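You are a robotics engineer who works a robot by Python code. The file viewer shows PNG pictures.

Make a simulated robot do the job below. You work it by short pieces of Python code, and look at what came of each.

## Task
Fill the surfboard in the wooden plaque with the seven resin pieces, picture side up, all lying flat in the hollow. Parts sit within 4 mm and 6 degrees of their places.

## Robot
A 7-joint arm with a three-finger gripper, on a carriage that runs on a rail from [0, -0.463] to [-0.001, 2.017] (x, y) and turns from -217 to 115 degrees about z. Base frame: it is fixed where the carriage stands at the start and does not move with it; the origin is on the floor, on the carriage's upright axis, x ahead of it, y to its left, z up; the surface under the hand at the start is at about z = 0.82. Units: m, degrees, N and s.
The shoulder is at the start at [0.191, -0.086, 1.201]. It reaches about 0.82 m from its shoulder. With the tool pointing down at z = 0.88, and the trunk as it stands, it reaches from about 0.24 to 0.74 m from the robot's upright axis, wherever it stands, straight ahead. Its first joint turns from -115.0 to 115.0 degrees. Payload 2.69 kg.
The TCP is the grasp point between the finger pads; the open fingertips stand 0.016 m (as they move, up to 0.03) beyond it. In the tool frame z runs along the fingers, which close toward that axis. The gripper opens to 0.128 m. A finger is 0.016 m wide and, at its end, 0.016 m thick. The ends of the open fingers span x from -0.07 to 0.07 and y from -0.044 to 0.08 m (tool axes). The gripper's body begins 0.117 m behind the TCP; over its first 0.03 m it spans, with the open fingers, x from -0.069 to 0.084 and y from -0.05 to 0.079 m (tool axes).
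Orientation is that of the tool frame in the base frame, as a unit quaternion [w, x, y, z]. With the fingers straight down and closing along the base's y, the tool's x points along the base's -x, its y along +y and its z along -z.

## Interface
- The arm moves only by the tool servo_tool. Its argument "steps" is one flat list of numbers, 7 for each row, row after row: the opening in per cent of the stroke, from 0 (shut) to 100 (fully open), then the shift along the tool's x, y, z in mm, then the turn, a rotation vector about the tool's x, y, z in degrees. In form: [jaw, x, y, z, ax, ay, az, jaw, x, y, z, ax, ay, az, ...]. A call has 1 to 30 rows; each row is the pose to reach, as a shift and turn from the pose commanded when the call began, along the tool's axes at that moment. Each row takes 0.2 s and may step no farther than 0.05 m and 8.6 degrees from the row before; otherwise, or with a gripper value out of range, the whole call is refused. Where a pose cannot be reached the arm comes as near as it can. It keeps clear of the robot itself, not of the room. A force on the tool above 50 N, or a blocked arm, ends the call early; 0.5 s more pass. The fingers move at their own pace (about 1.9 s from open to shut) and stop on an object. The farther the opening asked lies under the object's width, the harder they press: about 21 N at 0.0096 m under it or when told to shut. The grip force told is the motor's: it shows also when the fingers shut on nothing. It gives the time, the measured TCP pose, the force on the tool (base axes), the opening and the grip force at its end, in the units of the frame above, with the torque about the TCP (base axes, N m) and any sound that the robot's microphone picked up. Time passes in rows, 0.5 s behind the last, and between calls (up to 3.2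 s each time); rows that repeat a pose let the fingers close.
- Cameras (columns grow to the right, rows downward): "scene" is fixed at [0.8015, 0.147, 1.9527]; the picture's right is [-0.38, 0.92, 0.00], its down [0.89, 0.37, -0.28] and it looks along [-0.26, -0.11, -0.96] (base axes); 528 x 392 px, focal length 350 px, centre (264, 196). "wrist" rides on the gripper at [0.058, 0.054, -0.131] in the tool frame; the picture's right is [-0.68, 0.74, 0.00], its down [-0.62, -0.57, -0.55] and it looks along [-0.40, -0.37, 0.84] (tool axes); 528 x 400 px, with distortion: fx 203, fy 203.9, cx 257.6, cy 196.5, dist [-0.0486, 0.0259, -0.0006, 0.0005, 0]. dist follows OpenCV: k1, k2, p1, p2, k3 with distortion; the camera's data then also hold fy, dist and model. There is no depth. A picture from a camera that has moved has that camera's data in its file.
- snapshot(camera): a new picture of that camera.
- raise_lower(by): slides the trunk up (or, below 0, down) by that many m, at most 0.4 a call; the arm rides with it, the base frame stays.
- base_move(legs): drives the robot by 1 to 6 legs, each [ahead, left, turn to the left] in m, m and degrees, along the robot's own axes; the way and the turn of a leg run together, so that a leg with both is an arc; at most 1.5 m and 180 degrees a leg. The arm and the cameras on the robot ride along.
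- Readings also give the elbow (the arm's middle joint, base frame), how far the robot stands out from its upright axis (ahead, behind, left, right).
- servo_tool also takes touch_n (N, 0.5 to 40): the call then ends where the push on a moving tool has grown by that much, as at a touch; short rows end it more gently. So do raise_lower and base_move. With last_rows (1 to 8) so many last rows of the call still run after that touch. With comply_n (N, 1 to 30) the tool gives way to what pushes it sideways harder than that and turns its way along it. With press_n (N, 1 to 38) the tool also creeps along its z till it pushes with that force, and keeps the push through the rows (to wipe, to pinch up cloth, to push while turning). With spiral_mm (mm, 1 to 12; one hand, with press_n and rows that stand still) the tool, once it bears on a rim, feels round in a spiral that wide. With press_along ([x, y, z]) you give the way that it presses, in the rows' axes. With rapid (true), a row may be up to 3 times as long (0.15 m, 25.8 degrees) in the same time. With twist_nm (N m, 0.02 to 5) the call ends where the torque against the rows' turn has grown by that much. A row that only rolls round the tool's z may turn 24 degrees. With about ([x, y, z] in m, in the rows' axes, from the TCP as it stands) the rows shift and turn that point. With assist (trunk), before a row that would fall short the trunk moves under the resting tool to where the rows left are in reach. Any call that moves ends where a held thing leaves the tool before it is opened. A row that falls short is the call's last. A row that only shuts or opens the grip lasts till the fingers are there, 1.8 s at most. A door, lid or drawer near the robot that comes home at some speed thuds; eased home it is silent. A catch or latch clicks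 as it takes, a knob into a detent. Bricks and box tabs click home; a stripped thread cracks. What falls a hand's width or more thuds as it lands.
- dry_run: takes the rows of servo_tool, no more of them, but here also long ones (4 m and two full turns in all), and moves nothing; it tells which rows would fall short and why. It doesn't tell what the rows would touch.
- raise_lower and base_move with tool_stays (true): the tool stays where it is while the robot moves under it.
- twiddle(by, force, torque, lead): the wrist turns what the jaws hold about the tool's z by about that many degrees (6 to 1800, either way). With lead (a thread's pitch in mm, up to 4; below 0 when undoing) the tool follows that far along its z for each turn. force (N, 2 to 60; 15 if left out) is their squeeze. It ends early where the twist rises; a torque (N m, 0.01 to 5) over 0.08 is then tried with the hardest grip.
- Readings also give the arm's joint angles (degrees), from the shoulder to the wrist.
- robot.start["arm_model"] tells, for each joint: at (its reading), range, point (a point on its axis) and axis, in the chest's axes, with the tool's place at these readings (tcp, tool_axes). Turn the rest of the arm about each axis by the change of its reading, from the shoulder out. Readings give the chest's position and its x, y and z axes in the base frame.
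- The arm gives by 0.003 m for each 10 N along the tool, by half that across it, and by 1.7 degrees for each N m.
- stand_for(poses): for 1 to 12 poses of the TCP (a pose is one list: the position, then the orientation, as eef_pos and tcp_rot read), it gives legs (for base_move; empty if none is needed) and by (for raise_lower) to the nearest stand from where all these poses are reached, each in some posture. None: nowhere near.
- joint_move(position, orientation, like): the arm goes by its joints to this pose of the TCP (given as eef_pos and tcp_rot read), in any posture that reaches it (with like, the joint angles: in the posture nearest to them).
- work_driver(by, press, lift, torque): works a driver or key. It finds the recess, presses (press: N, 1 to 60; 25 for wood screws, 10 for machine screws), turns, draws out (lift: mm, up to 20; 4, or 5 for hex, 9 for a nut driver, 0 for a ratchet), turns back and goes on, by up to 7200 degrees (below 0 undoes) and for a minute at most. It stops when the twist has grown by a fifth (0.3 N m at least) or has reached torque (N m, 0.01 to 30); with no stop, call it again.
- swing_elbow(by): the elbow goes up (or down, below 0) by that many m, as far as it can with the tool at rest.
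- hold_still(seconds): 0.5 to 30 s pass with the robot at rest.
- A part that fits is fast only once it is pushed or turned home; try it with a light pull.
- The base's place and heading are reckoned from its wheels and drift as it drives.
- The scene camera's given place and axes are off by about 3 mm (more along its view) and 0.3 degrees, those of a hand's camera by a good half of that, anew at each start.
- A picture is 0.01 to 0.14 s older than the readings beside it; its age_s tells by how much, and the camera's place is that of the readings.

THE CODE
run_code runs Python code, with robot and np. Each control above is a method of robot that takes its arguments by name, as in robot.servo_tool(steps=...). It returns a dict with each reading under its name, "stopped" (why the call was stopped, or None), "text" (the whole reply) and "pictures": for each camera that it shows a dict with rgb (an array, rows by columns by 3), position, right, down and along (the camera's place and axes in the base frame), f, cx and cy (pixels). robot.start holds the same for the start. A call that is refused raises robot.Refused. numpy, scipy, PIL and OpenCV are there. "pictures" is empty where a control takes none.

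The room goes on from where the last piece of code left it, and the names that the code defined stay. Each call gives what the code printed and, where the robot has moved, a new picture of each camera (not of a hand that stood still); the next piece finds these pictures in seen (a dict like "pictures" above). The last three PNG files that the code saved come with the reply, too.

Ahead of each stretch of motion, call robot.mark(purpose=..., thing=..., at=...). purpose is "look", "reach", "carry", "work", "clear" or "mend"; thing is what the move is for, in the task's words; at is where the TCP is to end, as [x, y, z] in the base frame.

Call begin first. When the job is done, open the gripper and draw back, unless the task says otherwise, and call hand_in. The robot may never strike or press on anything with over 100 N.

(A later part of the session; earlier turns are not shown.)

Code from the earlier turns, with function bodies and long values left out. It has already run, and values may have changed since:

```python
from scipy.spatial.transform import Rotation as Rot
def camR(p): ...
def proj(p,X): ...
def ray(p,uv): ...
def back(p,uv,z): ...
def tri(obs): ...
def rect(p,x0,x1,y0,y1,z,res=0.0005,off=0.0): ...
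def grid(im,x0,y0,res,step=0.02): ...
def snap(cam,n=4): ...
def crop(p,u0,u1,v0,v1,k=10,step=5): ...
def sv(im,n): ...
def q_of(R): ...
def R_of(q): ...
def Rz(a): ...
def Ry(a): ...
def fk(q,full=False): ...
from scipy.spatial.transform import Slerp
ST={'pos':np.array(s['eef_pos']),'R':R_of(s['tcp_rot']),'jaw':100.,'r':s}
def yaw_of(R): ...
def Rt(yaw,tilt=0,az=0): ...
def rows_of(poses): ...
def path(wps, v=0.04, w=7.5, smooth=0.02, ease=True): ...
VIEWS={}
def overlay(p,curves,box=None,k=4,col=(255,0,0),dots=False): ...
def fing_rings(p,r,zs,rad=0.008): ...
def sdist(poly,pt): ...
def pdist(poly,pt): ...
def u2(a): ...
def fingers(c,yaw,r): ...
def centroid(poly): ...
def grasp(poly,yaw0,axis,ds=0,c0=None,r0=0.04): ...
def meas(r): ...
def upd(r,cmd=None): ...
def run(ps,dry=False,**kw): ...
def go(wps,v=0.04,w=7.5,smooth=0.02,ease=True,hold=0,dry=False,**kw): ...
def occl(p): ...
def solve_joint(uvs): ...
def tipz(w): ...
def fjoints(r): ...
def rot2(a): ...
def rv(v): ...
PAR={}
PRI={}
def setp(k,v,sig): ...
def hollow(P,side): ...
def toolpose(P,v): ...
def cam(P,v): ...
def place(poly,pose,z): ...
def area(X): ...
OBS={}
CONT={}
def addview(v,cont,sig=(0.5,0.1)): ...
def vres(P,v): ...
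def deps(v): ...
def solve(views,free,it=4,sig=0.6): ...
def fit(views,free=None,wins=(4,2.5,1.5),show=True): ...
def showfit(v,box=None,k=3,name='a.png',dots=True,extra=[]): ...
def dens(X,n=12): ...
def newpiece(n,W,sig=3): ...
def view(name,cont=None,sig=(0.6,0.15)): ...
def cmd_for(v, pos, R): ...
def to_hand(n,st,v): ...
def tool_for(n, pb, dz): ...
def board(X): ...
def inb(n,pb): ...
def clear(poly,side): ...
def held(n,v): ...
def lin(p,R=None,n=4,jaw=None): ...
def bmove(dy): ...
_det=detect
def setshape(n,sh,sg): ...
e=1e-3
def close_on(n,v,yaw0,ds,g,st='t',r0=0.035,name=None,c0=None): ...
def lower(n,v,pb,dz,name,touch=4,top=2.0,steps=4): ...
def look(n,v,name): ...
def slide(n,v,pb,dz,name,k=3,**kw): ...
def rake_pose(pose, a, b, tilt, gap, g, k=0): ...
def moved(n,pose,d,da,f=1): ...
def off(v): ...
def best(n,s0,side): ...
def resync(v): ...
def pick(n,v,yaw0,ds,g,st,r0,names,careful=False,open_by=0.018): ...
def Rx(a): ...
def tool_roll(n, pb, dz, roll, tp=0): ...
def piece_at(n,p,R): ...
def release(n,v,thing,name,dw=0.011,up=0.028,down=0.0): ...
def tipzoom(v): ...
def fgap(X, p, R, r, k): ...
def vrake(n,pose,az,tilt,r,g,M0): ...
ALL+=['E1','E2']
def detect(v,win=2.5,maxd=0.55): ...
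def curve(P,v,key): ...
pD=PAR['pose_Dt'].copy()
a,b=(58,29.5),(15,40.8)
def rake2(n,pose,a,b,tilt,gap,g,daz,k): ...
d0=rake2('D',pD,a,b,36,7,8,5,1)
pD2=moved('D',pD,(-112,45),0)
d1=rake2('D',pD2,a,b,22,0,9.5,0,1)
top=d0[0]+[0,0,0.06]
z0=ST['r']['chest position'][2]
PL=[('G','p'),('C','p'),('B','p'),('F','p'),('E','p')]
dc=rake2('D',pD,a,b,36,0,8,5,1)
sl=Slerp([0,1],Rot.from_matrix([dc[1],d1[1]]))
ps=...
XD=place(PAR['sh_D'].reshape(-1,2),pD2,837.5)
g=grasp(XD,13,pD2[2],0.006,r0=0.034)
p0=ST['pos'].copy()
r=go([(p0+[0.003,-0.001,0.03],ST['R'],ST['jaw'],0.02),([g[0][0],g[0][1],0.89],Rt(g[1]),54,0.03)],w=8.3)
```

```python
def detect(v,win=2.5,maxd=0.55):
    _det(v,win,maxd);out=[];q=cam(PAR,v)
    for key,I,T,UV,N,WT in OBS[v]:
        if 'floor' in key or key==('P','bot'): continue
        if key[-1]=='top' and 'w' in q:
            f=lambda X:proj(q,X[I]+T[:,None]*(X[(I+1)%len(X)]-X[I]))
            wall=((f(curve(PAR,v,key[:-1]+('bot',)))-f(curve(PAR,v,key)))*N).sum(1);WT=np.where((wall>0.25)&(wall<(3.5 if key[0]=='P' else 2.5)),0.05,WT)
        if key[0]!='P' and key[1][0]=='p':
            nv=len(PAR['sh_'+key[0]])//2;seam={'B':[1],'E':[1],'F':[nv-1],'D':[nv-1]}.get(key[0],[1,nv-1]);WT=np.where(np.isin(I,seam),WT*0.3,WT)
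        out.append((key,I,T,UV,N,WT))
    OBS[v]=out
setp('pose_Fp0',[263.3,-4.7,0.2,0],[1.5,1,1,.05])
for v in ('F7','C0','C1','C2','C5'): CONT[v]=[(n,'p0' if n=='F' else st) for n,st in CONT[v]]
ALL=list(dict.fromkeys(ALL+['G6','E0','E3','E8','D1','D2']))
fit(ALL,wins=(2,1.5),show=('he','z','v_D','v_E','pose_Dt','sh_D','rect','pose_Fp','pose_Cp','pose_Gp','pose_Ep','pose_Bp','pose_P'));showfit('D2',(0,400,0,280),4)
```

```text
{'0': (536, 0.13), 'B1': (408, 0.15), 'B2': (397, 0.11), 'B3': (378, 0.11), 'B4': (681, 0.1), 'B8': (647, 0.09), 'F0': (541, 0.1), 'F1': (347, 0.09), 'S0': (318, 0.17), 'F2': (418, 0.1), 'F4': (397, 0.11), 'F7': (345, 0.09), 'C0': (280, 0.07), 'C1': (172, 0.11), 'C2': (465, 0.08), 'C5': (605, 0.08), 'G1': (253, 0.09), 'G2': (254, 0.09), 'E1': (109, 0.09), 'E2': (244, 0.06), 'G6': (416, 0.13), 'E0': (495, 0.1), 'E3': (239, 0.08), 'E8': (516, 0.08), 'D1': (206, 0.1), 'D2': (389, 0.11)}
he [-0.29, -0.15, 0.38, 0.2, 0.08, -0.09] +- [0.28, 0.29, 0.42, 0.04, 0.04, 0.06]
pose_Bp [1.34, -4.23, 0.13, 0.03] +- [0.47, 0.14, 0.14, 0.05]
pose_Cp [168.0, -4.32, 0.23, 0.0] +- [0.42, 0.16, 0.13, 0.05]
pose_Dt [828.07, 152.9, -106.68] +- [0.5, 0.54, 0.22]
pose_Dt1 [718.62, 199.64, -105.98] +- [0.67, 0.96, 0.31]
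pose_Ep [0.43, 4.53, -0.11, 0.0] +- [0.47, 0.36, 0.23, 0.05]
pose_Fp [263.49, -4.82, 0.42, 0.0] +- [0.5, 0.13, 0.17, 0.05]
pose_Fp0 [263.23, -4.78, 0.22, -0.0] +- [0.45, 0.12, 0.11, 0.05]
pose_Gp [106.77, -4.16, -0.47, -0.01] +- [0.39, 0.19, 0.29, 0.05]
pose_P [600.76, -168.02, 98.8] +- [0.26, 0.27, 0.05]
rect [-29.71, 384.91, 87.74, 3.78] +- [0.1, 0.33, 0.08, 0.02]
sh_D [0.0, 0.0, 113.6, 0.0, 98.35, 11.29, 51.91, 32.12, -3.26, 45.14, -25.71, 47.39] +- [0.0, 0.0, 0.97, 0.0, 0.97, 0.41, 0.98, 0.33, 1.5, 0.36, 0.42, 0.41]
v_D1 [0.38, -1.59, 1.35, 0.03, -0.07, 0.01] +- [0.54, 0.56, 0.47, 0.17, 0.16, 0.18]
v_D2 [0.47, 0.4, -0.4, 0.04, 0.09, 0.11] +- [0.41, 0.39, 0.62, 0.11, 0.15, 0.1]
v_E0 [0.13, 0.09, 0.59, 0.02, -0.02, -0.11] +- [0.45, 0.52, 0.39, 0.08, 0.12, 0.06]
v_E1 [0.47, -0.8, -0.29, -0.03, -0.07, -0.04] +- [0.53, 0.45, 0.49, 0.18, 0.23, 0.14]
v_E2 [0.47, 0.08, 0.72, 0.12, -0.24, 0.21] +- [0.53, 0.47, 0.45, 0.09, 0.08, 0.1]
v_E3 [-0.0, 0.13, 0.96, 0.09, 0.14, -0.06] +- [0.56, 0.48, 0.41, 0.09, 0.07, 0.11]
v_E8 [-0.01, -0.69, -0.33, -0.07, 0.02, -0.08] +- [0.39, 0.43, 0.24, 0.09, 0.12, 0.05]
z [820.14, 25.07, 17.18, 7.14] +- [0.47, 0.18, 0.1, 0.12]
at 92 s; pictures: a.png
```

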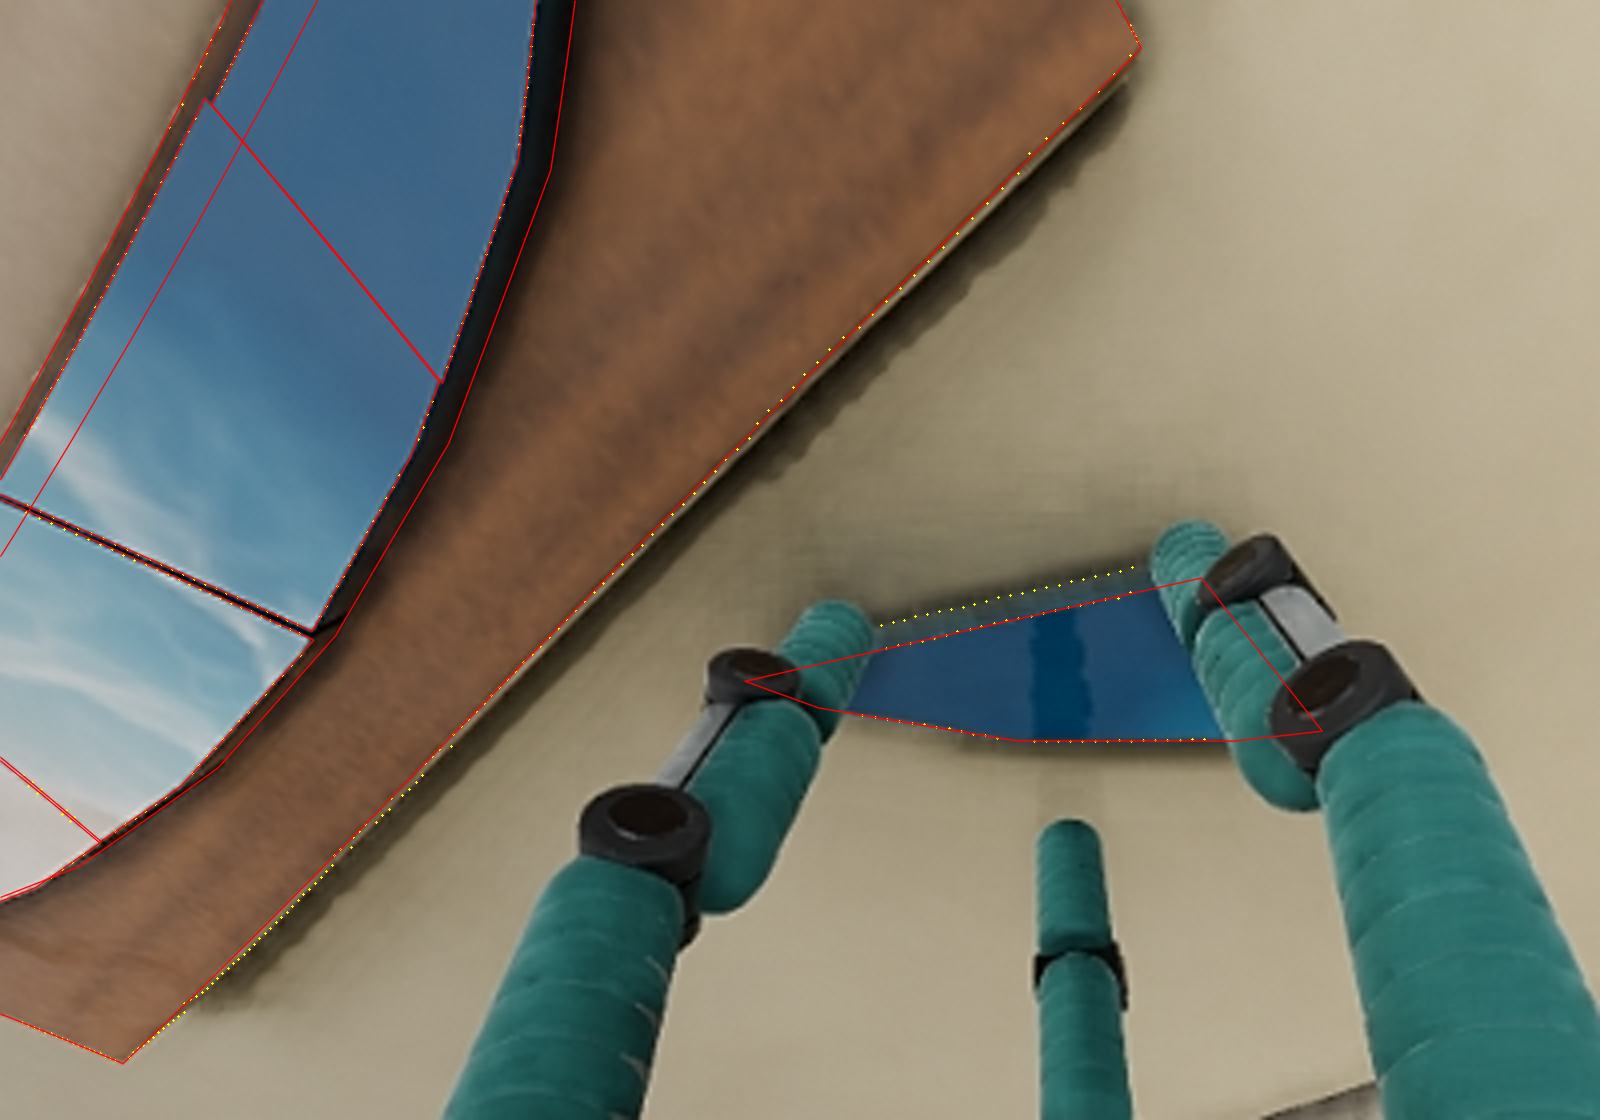

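```python
pick('D','D2',14,0.006,0.004,'t1',0.034,('D3','D4'))
```

```text
to [0.7163 0.1586 0.8631] 14.01517014516828 w 0.05215806858749657
t 93.1 cmd [0.7163 0.1586 0.8631] yaw 14.02 read-cmd [-0.4 -0.1 -1.3] [ 0.08  0.01 -0.07] F [0.3, 0.7, -0.5] T [0.01, -0.01, 0.0] w 0.0687 gf 0.0 q [17.6, -9.0, 75.3, 39.8, -21.5, 76.6, -44.0] chest [-0.0008, 0.2803, 1.1699] stopped None []
{'D3': (302, 0.21)}
v_D3 [0.93, -0.29, 1.78, 0.14, 0.16, -0.1] +- [0.1, 0.69, 0.56, 0.14, 0.21, 0.06]
pose_Dt1 [719.2, 199.53, -106.02] +- [0.34, 0.76, 0.26]
shift [-0.2  0.2 -1.1] 0.1 w 0.0522 [array([10.6, -8. ]), array([69.6, -8. ]), array([40.1, 43.1])]
t 93.9 cmd [0.7161 0.1588 0.862 ] yaw 14.12 read-cmd [-0.1 -0.2 -0.2] [ 0.08  0.01 -0.22] F [-0.1, -0.3, -0.4] T [-0.01, 0.0, 0.0] w 0.0508 gf 20.6 q [17.6, -9.0, 75.3, 39.8, -21.5, 76.6, -43.9] chest [-0.0007, 0.2804, 1.1699] stopped None []
{'D4': (273, 0.32)}
v_D4 [0.81, -0.3, 1.58, 0.08, 0.14, -0.14] +- [0.09, 0.61, 0.5, 0.13, 0.18, 0.05]
pose_Dt2 [719.43, 199.19, -105.91] +- [0.4, 0.76, 0.41]
before [ 719.2   199.53 -106.02]
[  12.35   38.92 -119.78  -26.1    -0.15   -0.11]
at 94 s; pictures: scene, wrist, a.png
```

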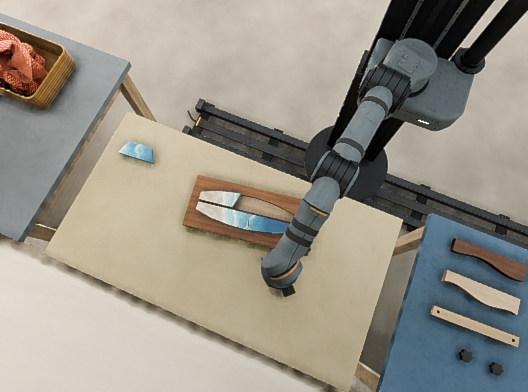

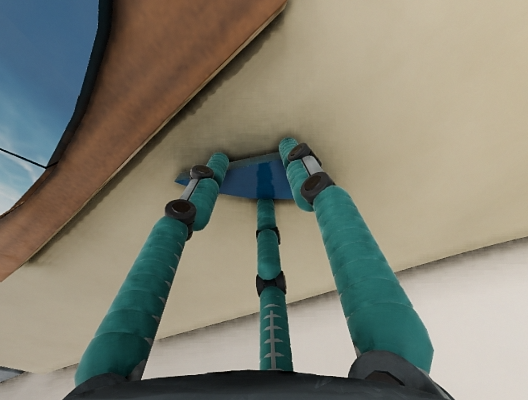

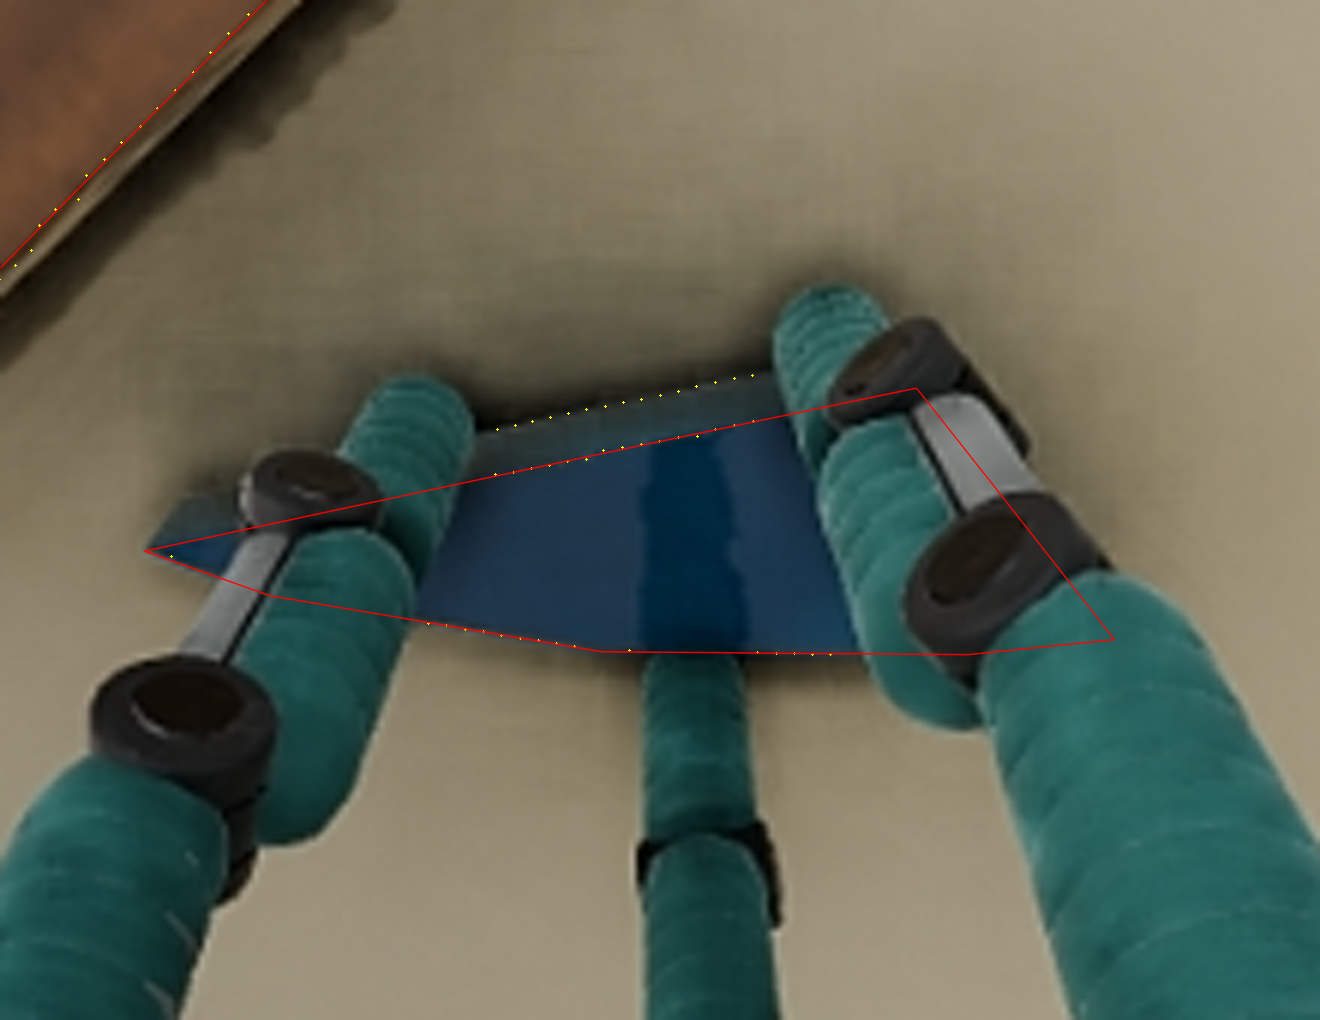

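```python
PRI['pose_Dh'][0][3]=PAR['pose_Dh'][3]=-25.4;PRI['pose_Dh'][1][3]=0.6
resync('D4');ST['pos'][2]-=0.0007
print(best('D',236,1),best('D',243.5,1))
p,R=tool_for('D',(235,4.5,0),5)
robot.mark(purpose='carry',thing='large blue nose resin piece',at=[float(a) for a in tool_for('D',(243.5,4.3,0),-2)[0]])
p0=ST['pos'].copy();J=ST['jaw']
wps=[(p0+[0,0,0.055],ST['R'],J,0.018),(p+[-0.003,0,0.024],R,J,0.04),(p,R,J,0.011)]
r=go(wps,w=8.2)
view('D5',[('D','h')]+PL,(1.2,0.25));fit(['D5'],['v_D5','pose_Dh'],wins=(3,1.5,1.5));showfit('D5',(60,528,0,330),3);held('D','D5')
```

```text
((236, np.float64(4.8), np.float64(1.2)), np.float64(1.02)) ((243.5, np.float64(4.3), np.float64(0.0)), np.float64(0.51))
t 99.6 cmd [0.5457 0.1017 0.8928] yaw -141.42 read-cmd [-1.1 -0.4 -0.5] [-0.29 -0.2   0.3 ] F [-0.2, -0.7, -1.2] T [-0.02, -0.04, -0.04] w 0.0508 gf 20.6 q [15.6, 6.8, 41.8, 110.0, -8.5, 32.1, 111.0] chest [-0.0007, 0.2803, 1.1697] stopped None []
{'D5': (725, 0.1)}
v_D5 [0.18, 0.66, 0.11, -0.14, -0.04, 0.21] +- [0.07, 0.15, 0.09, 0.05, 0.07, 0.02]
pose_Dh [12.05, 39.05, -119.9, -25.54, -0.2, -0.11] +- [0.34, 0.49, 0.29, 0.5, 0.37, 0.35]
held D s,t,ang [235.4    4.16] 0.24 above rim [4.9 4.4 4.5 4.6 4.9 5. ] clear [0.38 0.86 3.88 2.56 1.65 1.73]
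at 100 s; pictures: scene, wrist, a.png
```

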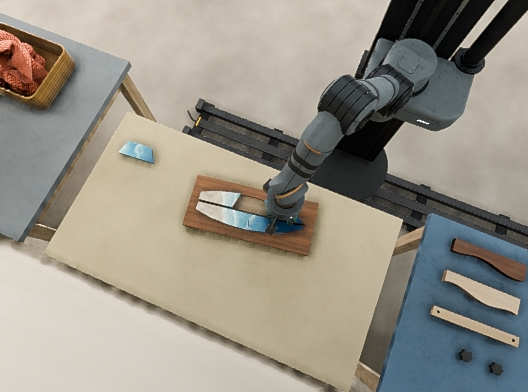

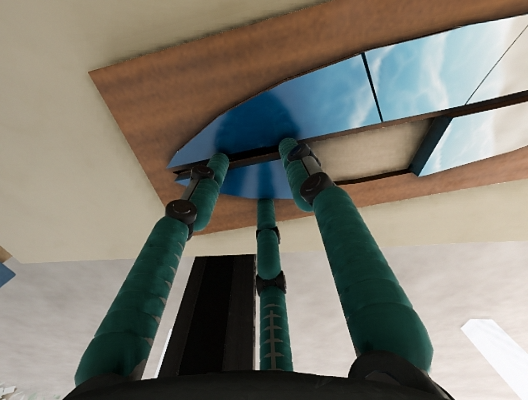

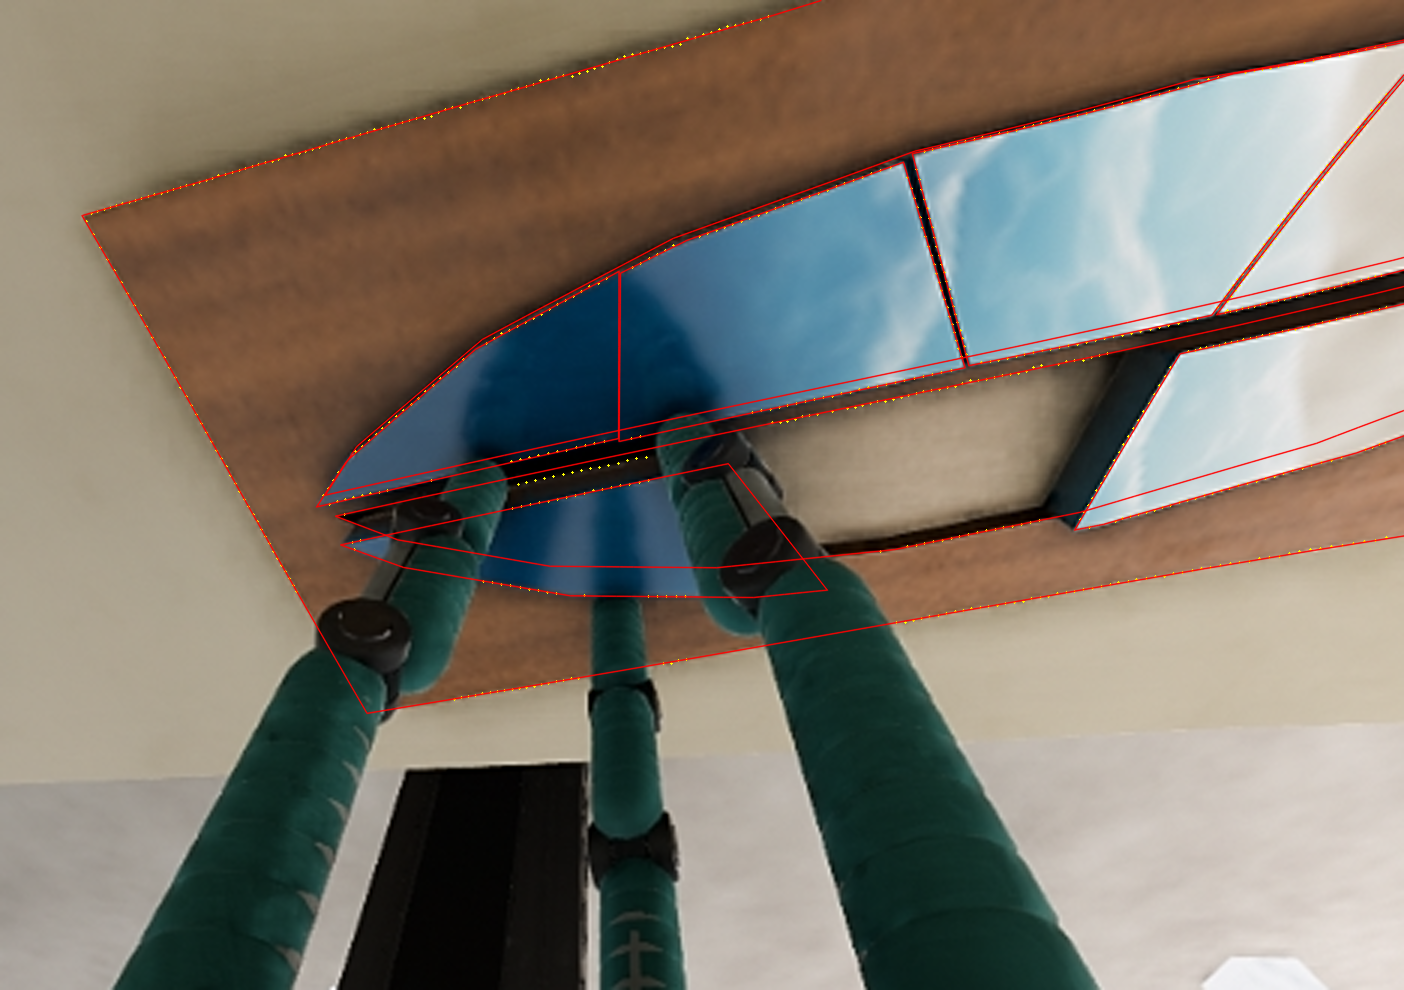

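```python
resync('D5');J=ST['jaw']
seq=[((235.5,4.3,0.3),2.8,-2),((235.5,4.6,0.3),1.0,-4),((235.7,4.9,0.3),-0.5,-4),((236.5,4.9,0.3),-1.8,-4),((239,4.7,0.15),-1.9,-4),((241.5,4.45,0.05),-1.9,-4)]
ps=[(*tool_roll('D',*a),J) for a in seq]
r=run(ps,touch_n=7);look('D','D5','D6');showfit('D6',(130,430,40,270),5,dots=False)
```

```text
t 101.1 cmd [0.5414 0.1075 0.8853] yaw -141.26 read-cmd [-0.9 -0.7 -1.6] [ 0.13 -0.14  0.13] F [-0.3, -0.3, -0.6] T [-0.03, -0.01, -0.01] w 0.0504 gf 20.8 q [16.4, 6.9, 40.9, 116.4, 1.2, 22.2, 106.0] chest [-0.0007, 0.2804, 1.1697] stopped None []
{'D6': (691, 0.1)}
v_D6 [0.24, -0.34, 0.13, -0.04, -0.04, 0.01] +- [0.07, 0.13, 0.09, 0.04, 0.07, 0.02]
pose_Dh [12.01, 39.03, -119.91, -25.53, -0.2, -0.09] +- [0.36, 0.5, 0.3, 0.51, 0.37, 0.37]
held D s,t,ang [240.91   4.63] 0.11 above rim [-2.5 -2.5 -3.3 -4.8 -5.8 -5.9] clear [0.85 1.08 1.42 1.03 0.73 0.77]
at 101 s; pictures: scene, wrist, a.png
```

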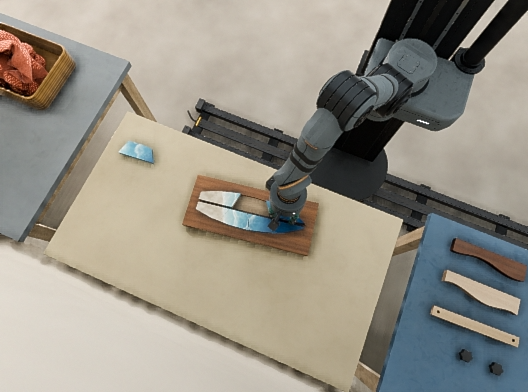

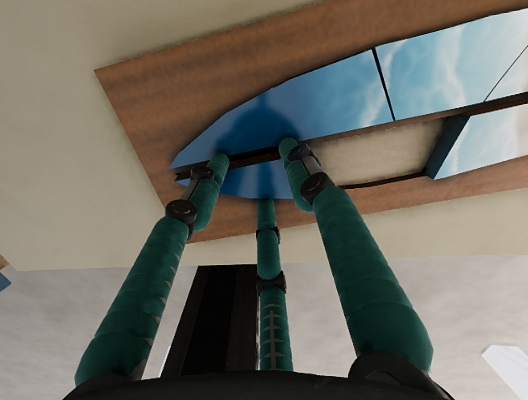

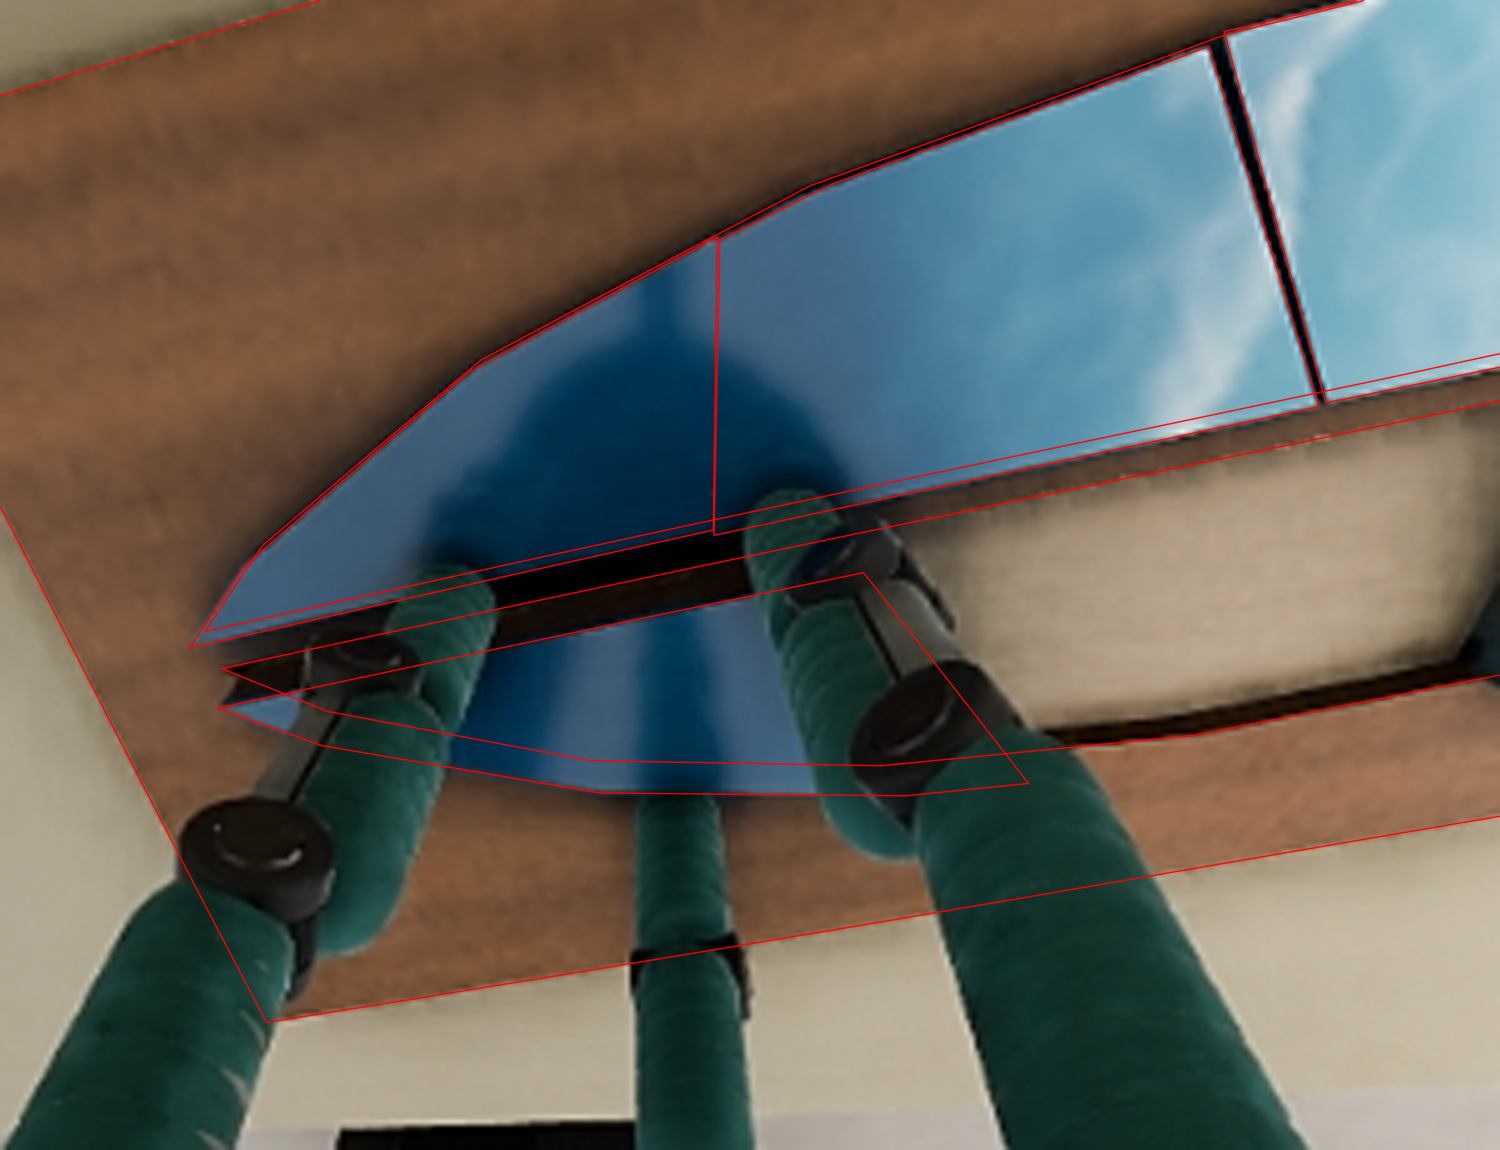

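```python
resync('D6');p,R=tool_roll('D',(243.9,4.1,0),-2.6,-4)
r=run(lin(p,R,2));look('D','D6','D7')
```

```text
t 101.9 cmd [0.5413 0.1099 0.8846] yaw -141.30 read-cmd [-0.7 -0.6 -0.5] [ 0.1   0.03 -0.19] F [-1.4, -0.5, -0.5] T [-0.02, 0.06, 0.12] w 0.0504 gf 21.1 q [16.0, 7.1, 40.8, 116.5, 0.8, 22.3, 107.0] chest [-0.0008, 0.2803, 1.1696] stopped None []
{'D7': (681, 0.11)}
v_D7 [0.28, 0.41, 0.56, -0.01, -0.03, -0.06] +- [0.07, 0.13, 0.09, 0.04, 0.07, 0.02]
pose_Dh [11.98, 39.02, -119.9, -25.52, -0.2, -0.07] +- [0.36, 0.5, 0.3, 0.52, 0.38, 0.37]
held D s,t,ang [244.04   4.21] -0.14 above rim [-2.3 -2.2 -3.  -4.5 -5.5 -5.6] clear [0.43 0.15 0.69 0.68 0.64 0.73]
at 102 s; pictures: scene, wrist
```

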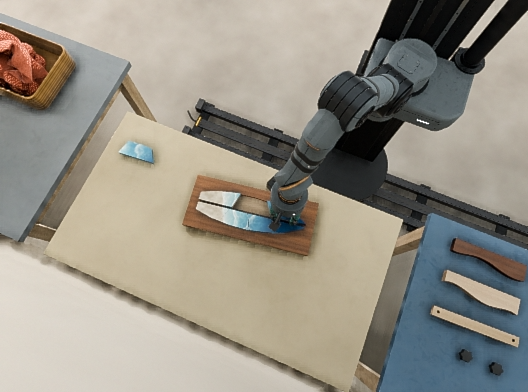

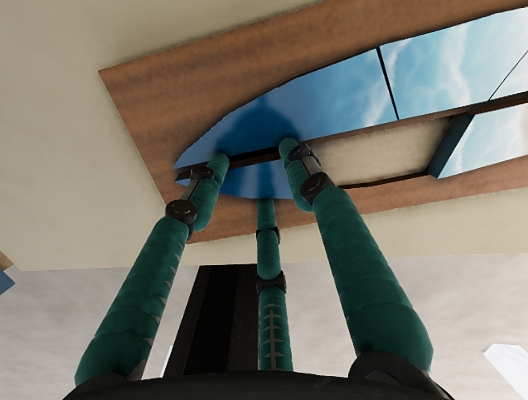

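```python
release('D','D7','large blue nose resin piece','D8',dw=0.009,up=0.05);showfit('D8',(130,430,40,270),5,'b.png',dots=False)
X=curve(PAR,'D8',('A','t','top'));g=grasp(X,-145,PAR['pose_At'][2],0,r0=0.044);print(g)
robot.mark(purpose='reach',thing='long light-blue middle resin piece',at=[float(g[0][0]),float(g[0][1]),0.862])
bmove(-0.52)
PL=PL+[('D','p')]
view('A0',[('A','t')]+PL,(3,0.3));showfit('A0',None,3)
```

```text
t 103.4 cmd [0.5413 0.1099 0.9346] yaw -141.30 read-cmd [ 0.2 -0.   0.9] [-0.01  0.   -0.1 ] F [-0.1, -0.2, -0.5] T [0.02, 0.03, 0.01] w 0.0595 gf 0.1 q [15.9, 7.1, 32.5, 115.6, -3.9, 32.8, 106.3] chest [-0.0008, 0.2804, 1.1696] stopped None []
{'D8': (702, 0.1)}
v_D8 [0.57, 0.35, 0.64, -0.02, -0.16, -0.07] +- [0.16, 0.2, 0.14, 0.06, 0.09, 0.02]
pose_Dp [244.86, 3.93, 0.01, 0.0] +- [0.66, 0.26, 0.28, 0.05]
(array([ 0.52973285, -0.44193442]), np.float64(-144.54717268858442), np.float64(0.04526276870817143), np.float64(3.1283500982511266e-26))
t 106.5 cmd [ 0.5413 -0.4093  0.9346] yaw -141.30 read-cmd [2.  1.1 0.7] [ 0.16  0.01 -0.06] F [0.0, -1.2, -0.6] T [-0.03, 0.01, -0.01] w 0.0595 gf 0.1 q [15.9, 7.1, 32.6, 115.5, -3.8, 32.9, 106.3] chest [0.0006, -0.2388, 1.171] stopped None []
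[-0.0013, -0.2419, 0.3] [[1.0, 0.0047, 0.0], [-0.0047, 1.0, -0.0005], [0.0, 0.0005, 1.0]]
at 106 s; pictures: scene, wrist, b.png, a.png
```

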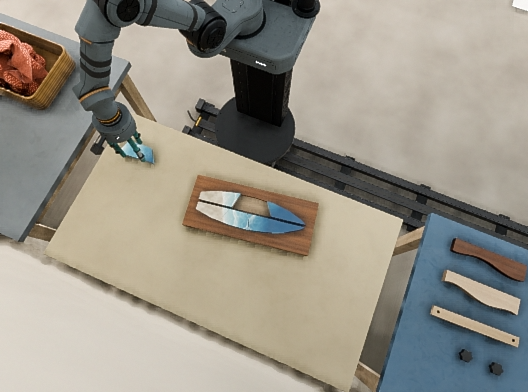

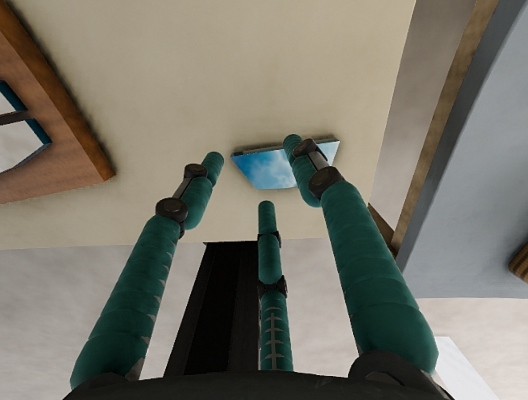

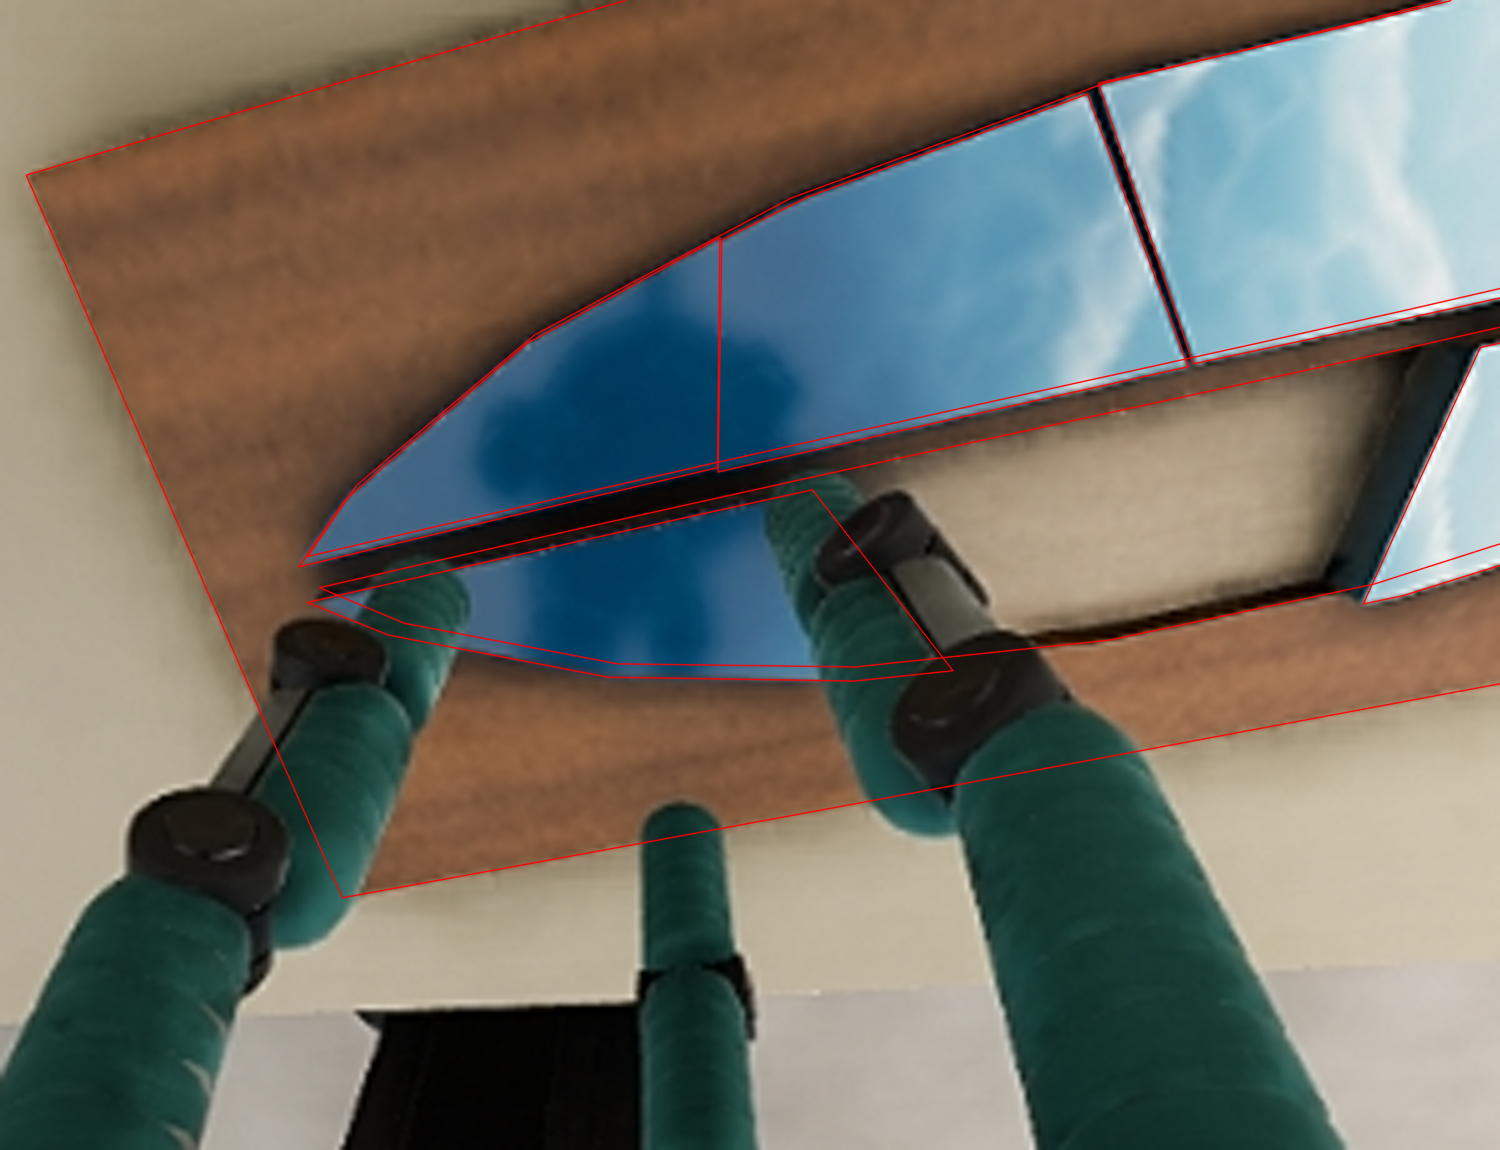

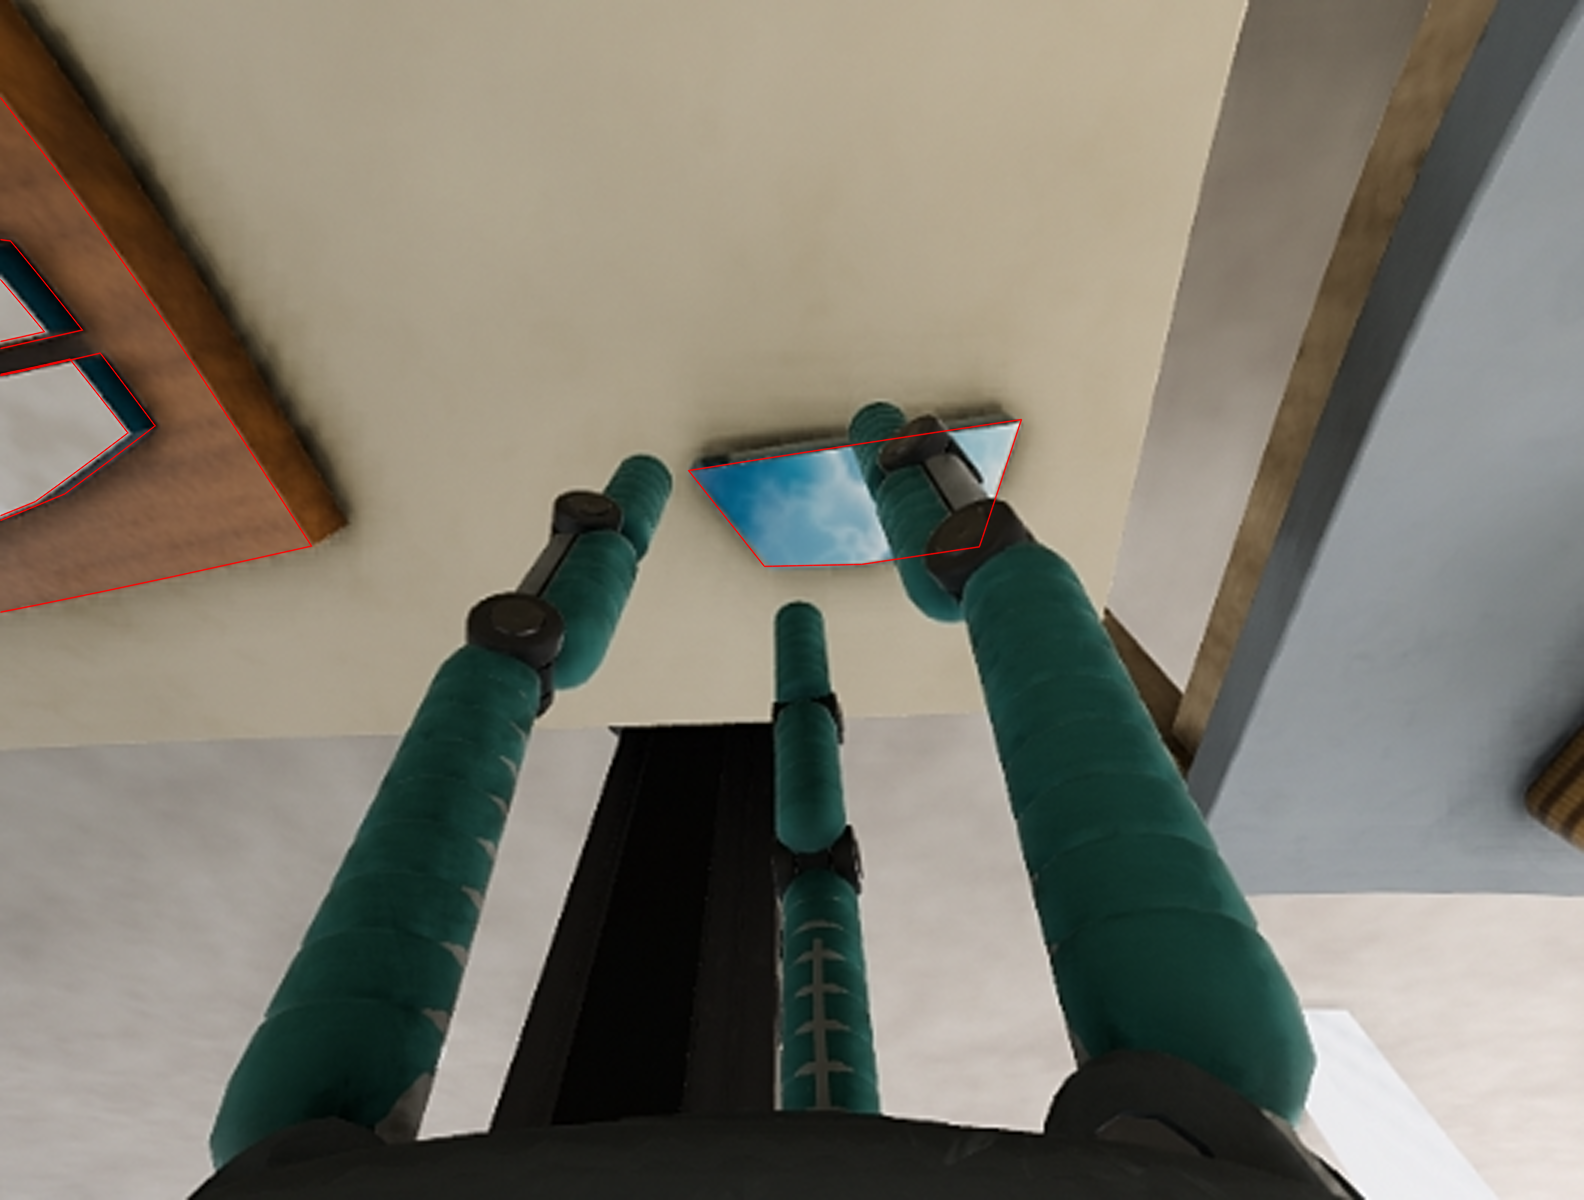

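```python
def bright(p,g=0.6): q=dict(p);q['rgb']=(255*(p['rgb']/255.)**g).astype(np.uint8);return q
sv(crop(bright(VIEWS['D8']),180,330,105,190,10,10),'a.png')
sv(crop(bright(VIEWS['D7']),160,310,125,210,10,10),'b.png')
S4=snap('scene',8);VIEWS['S4']=S4;sv(crop(S4,185,325,175,255,11,10),'c.png')
```

```text
at 106 s; pictures: a.png, b.png, c.png
```

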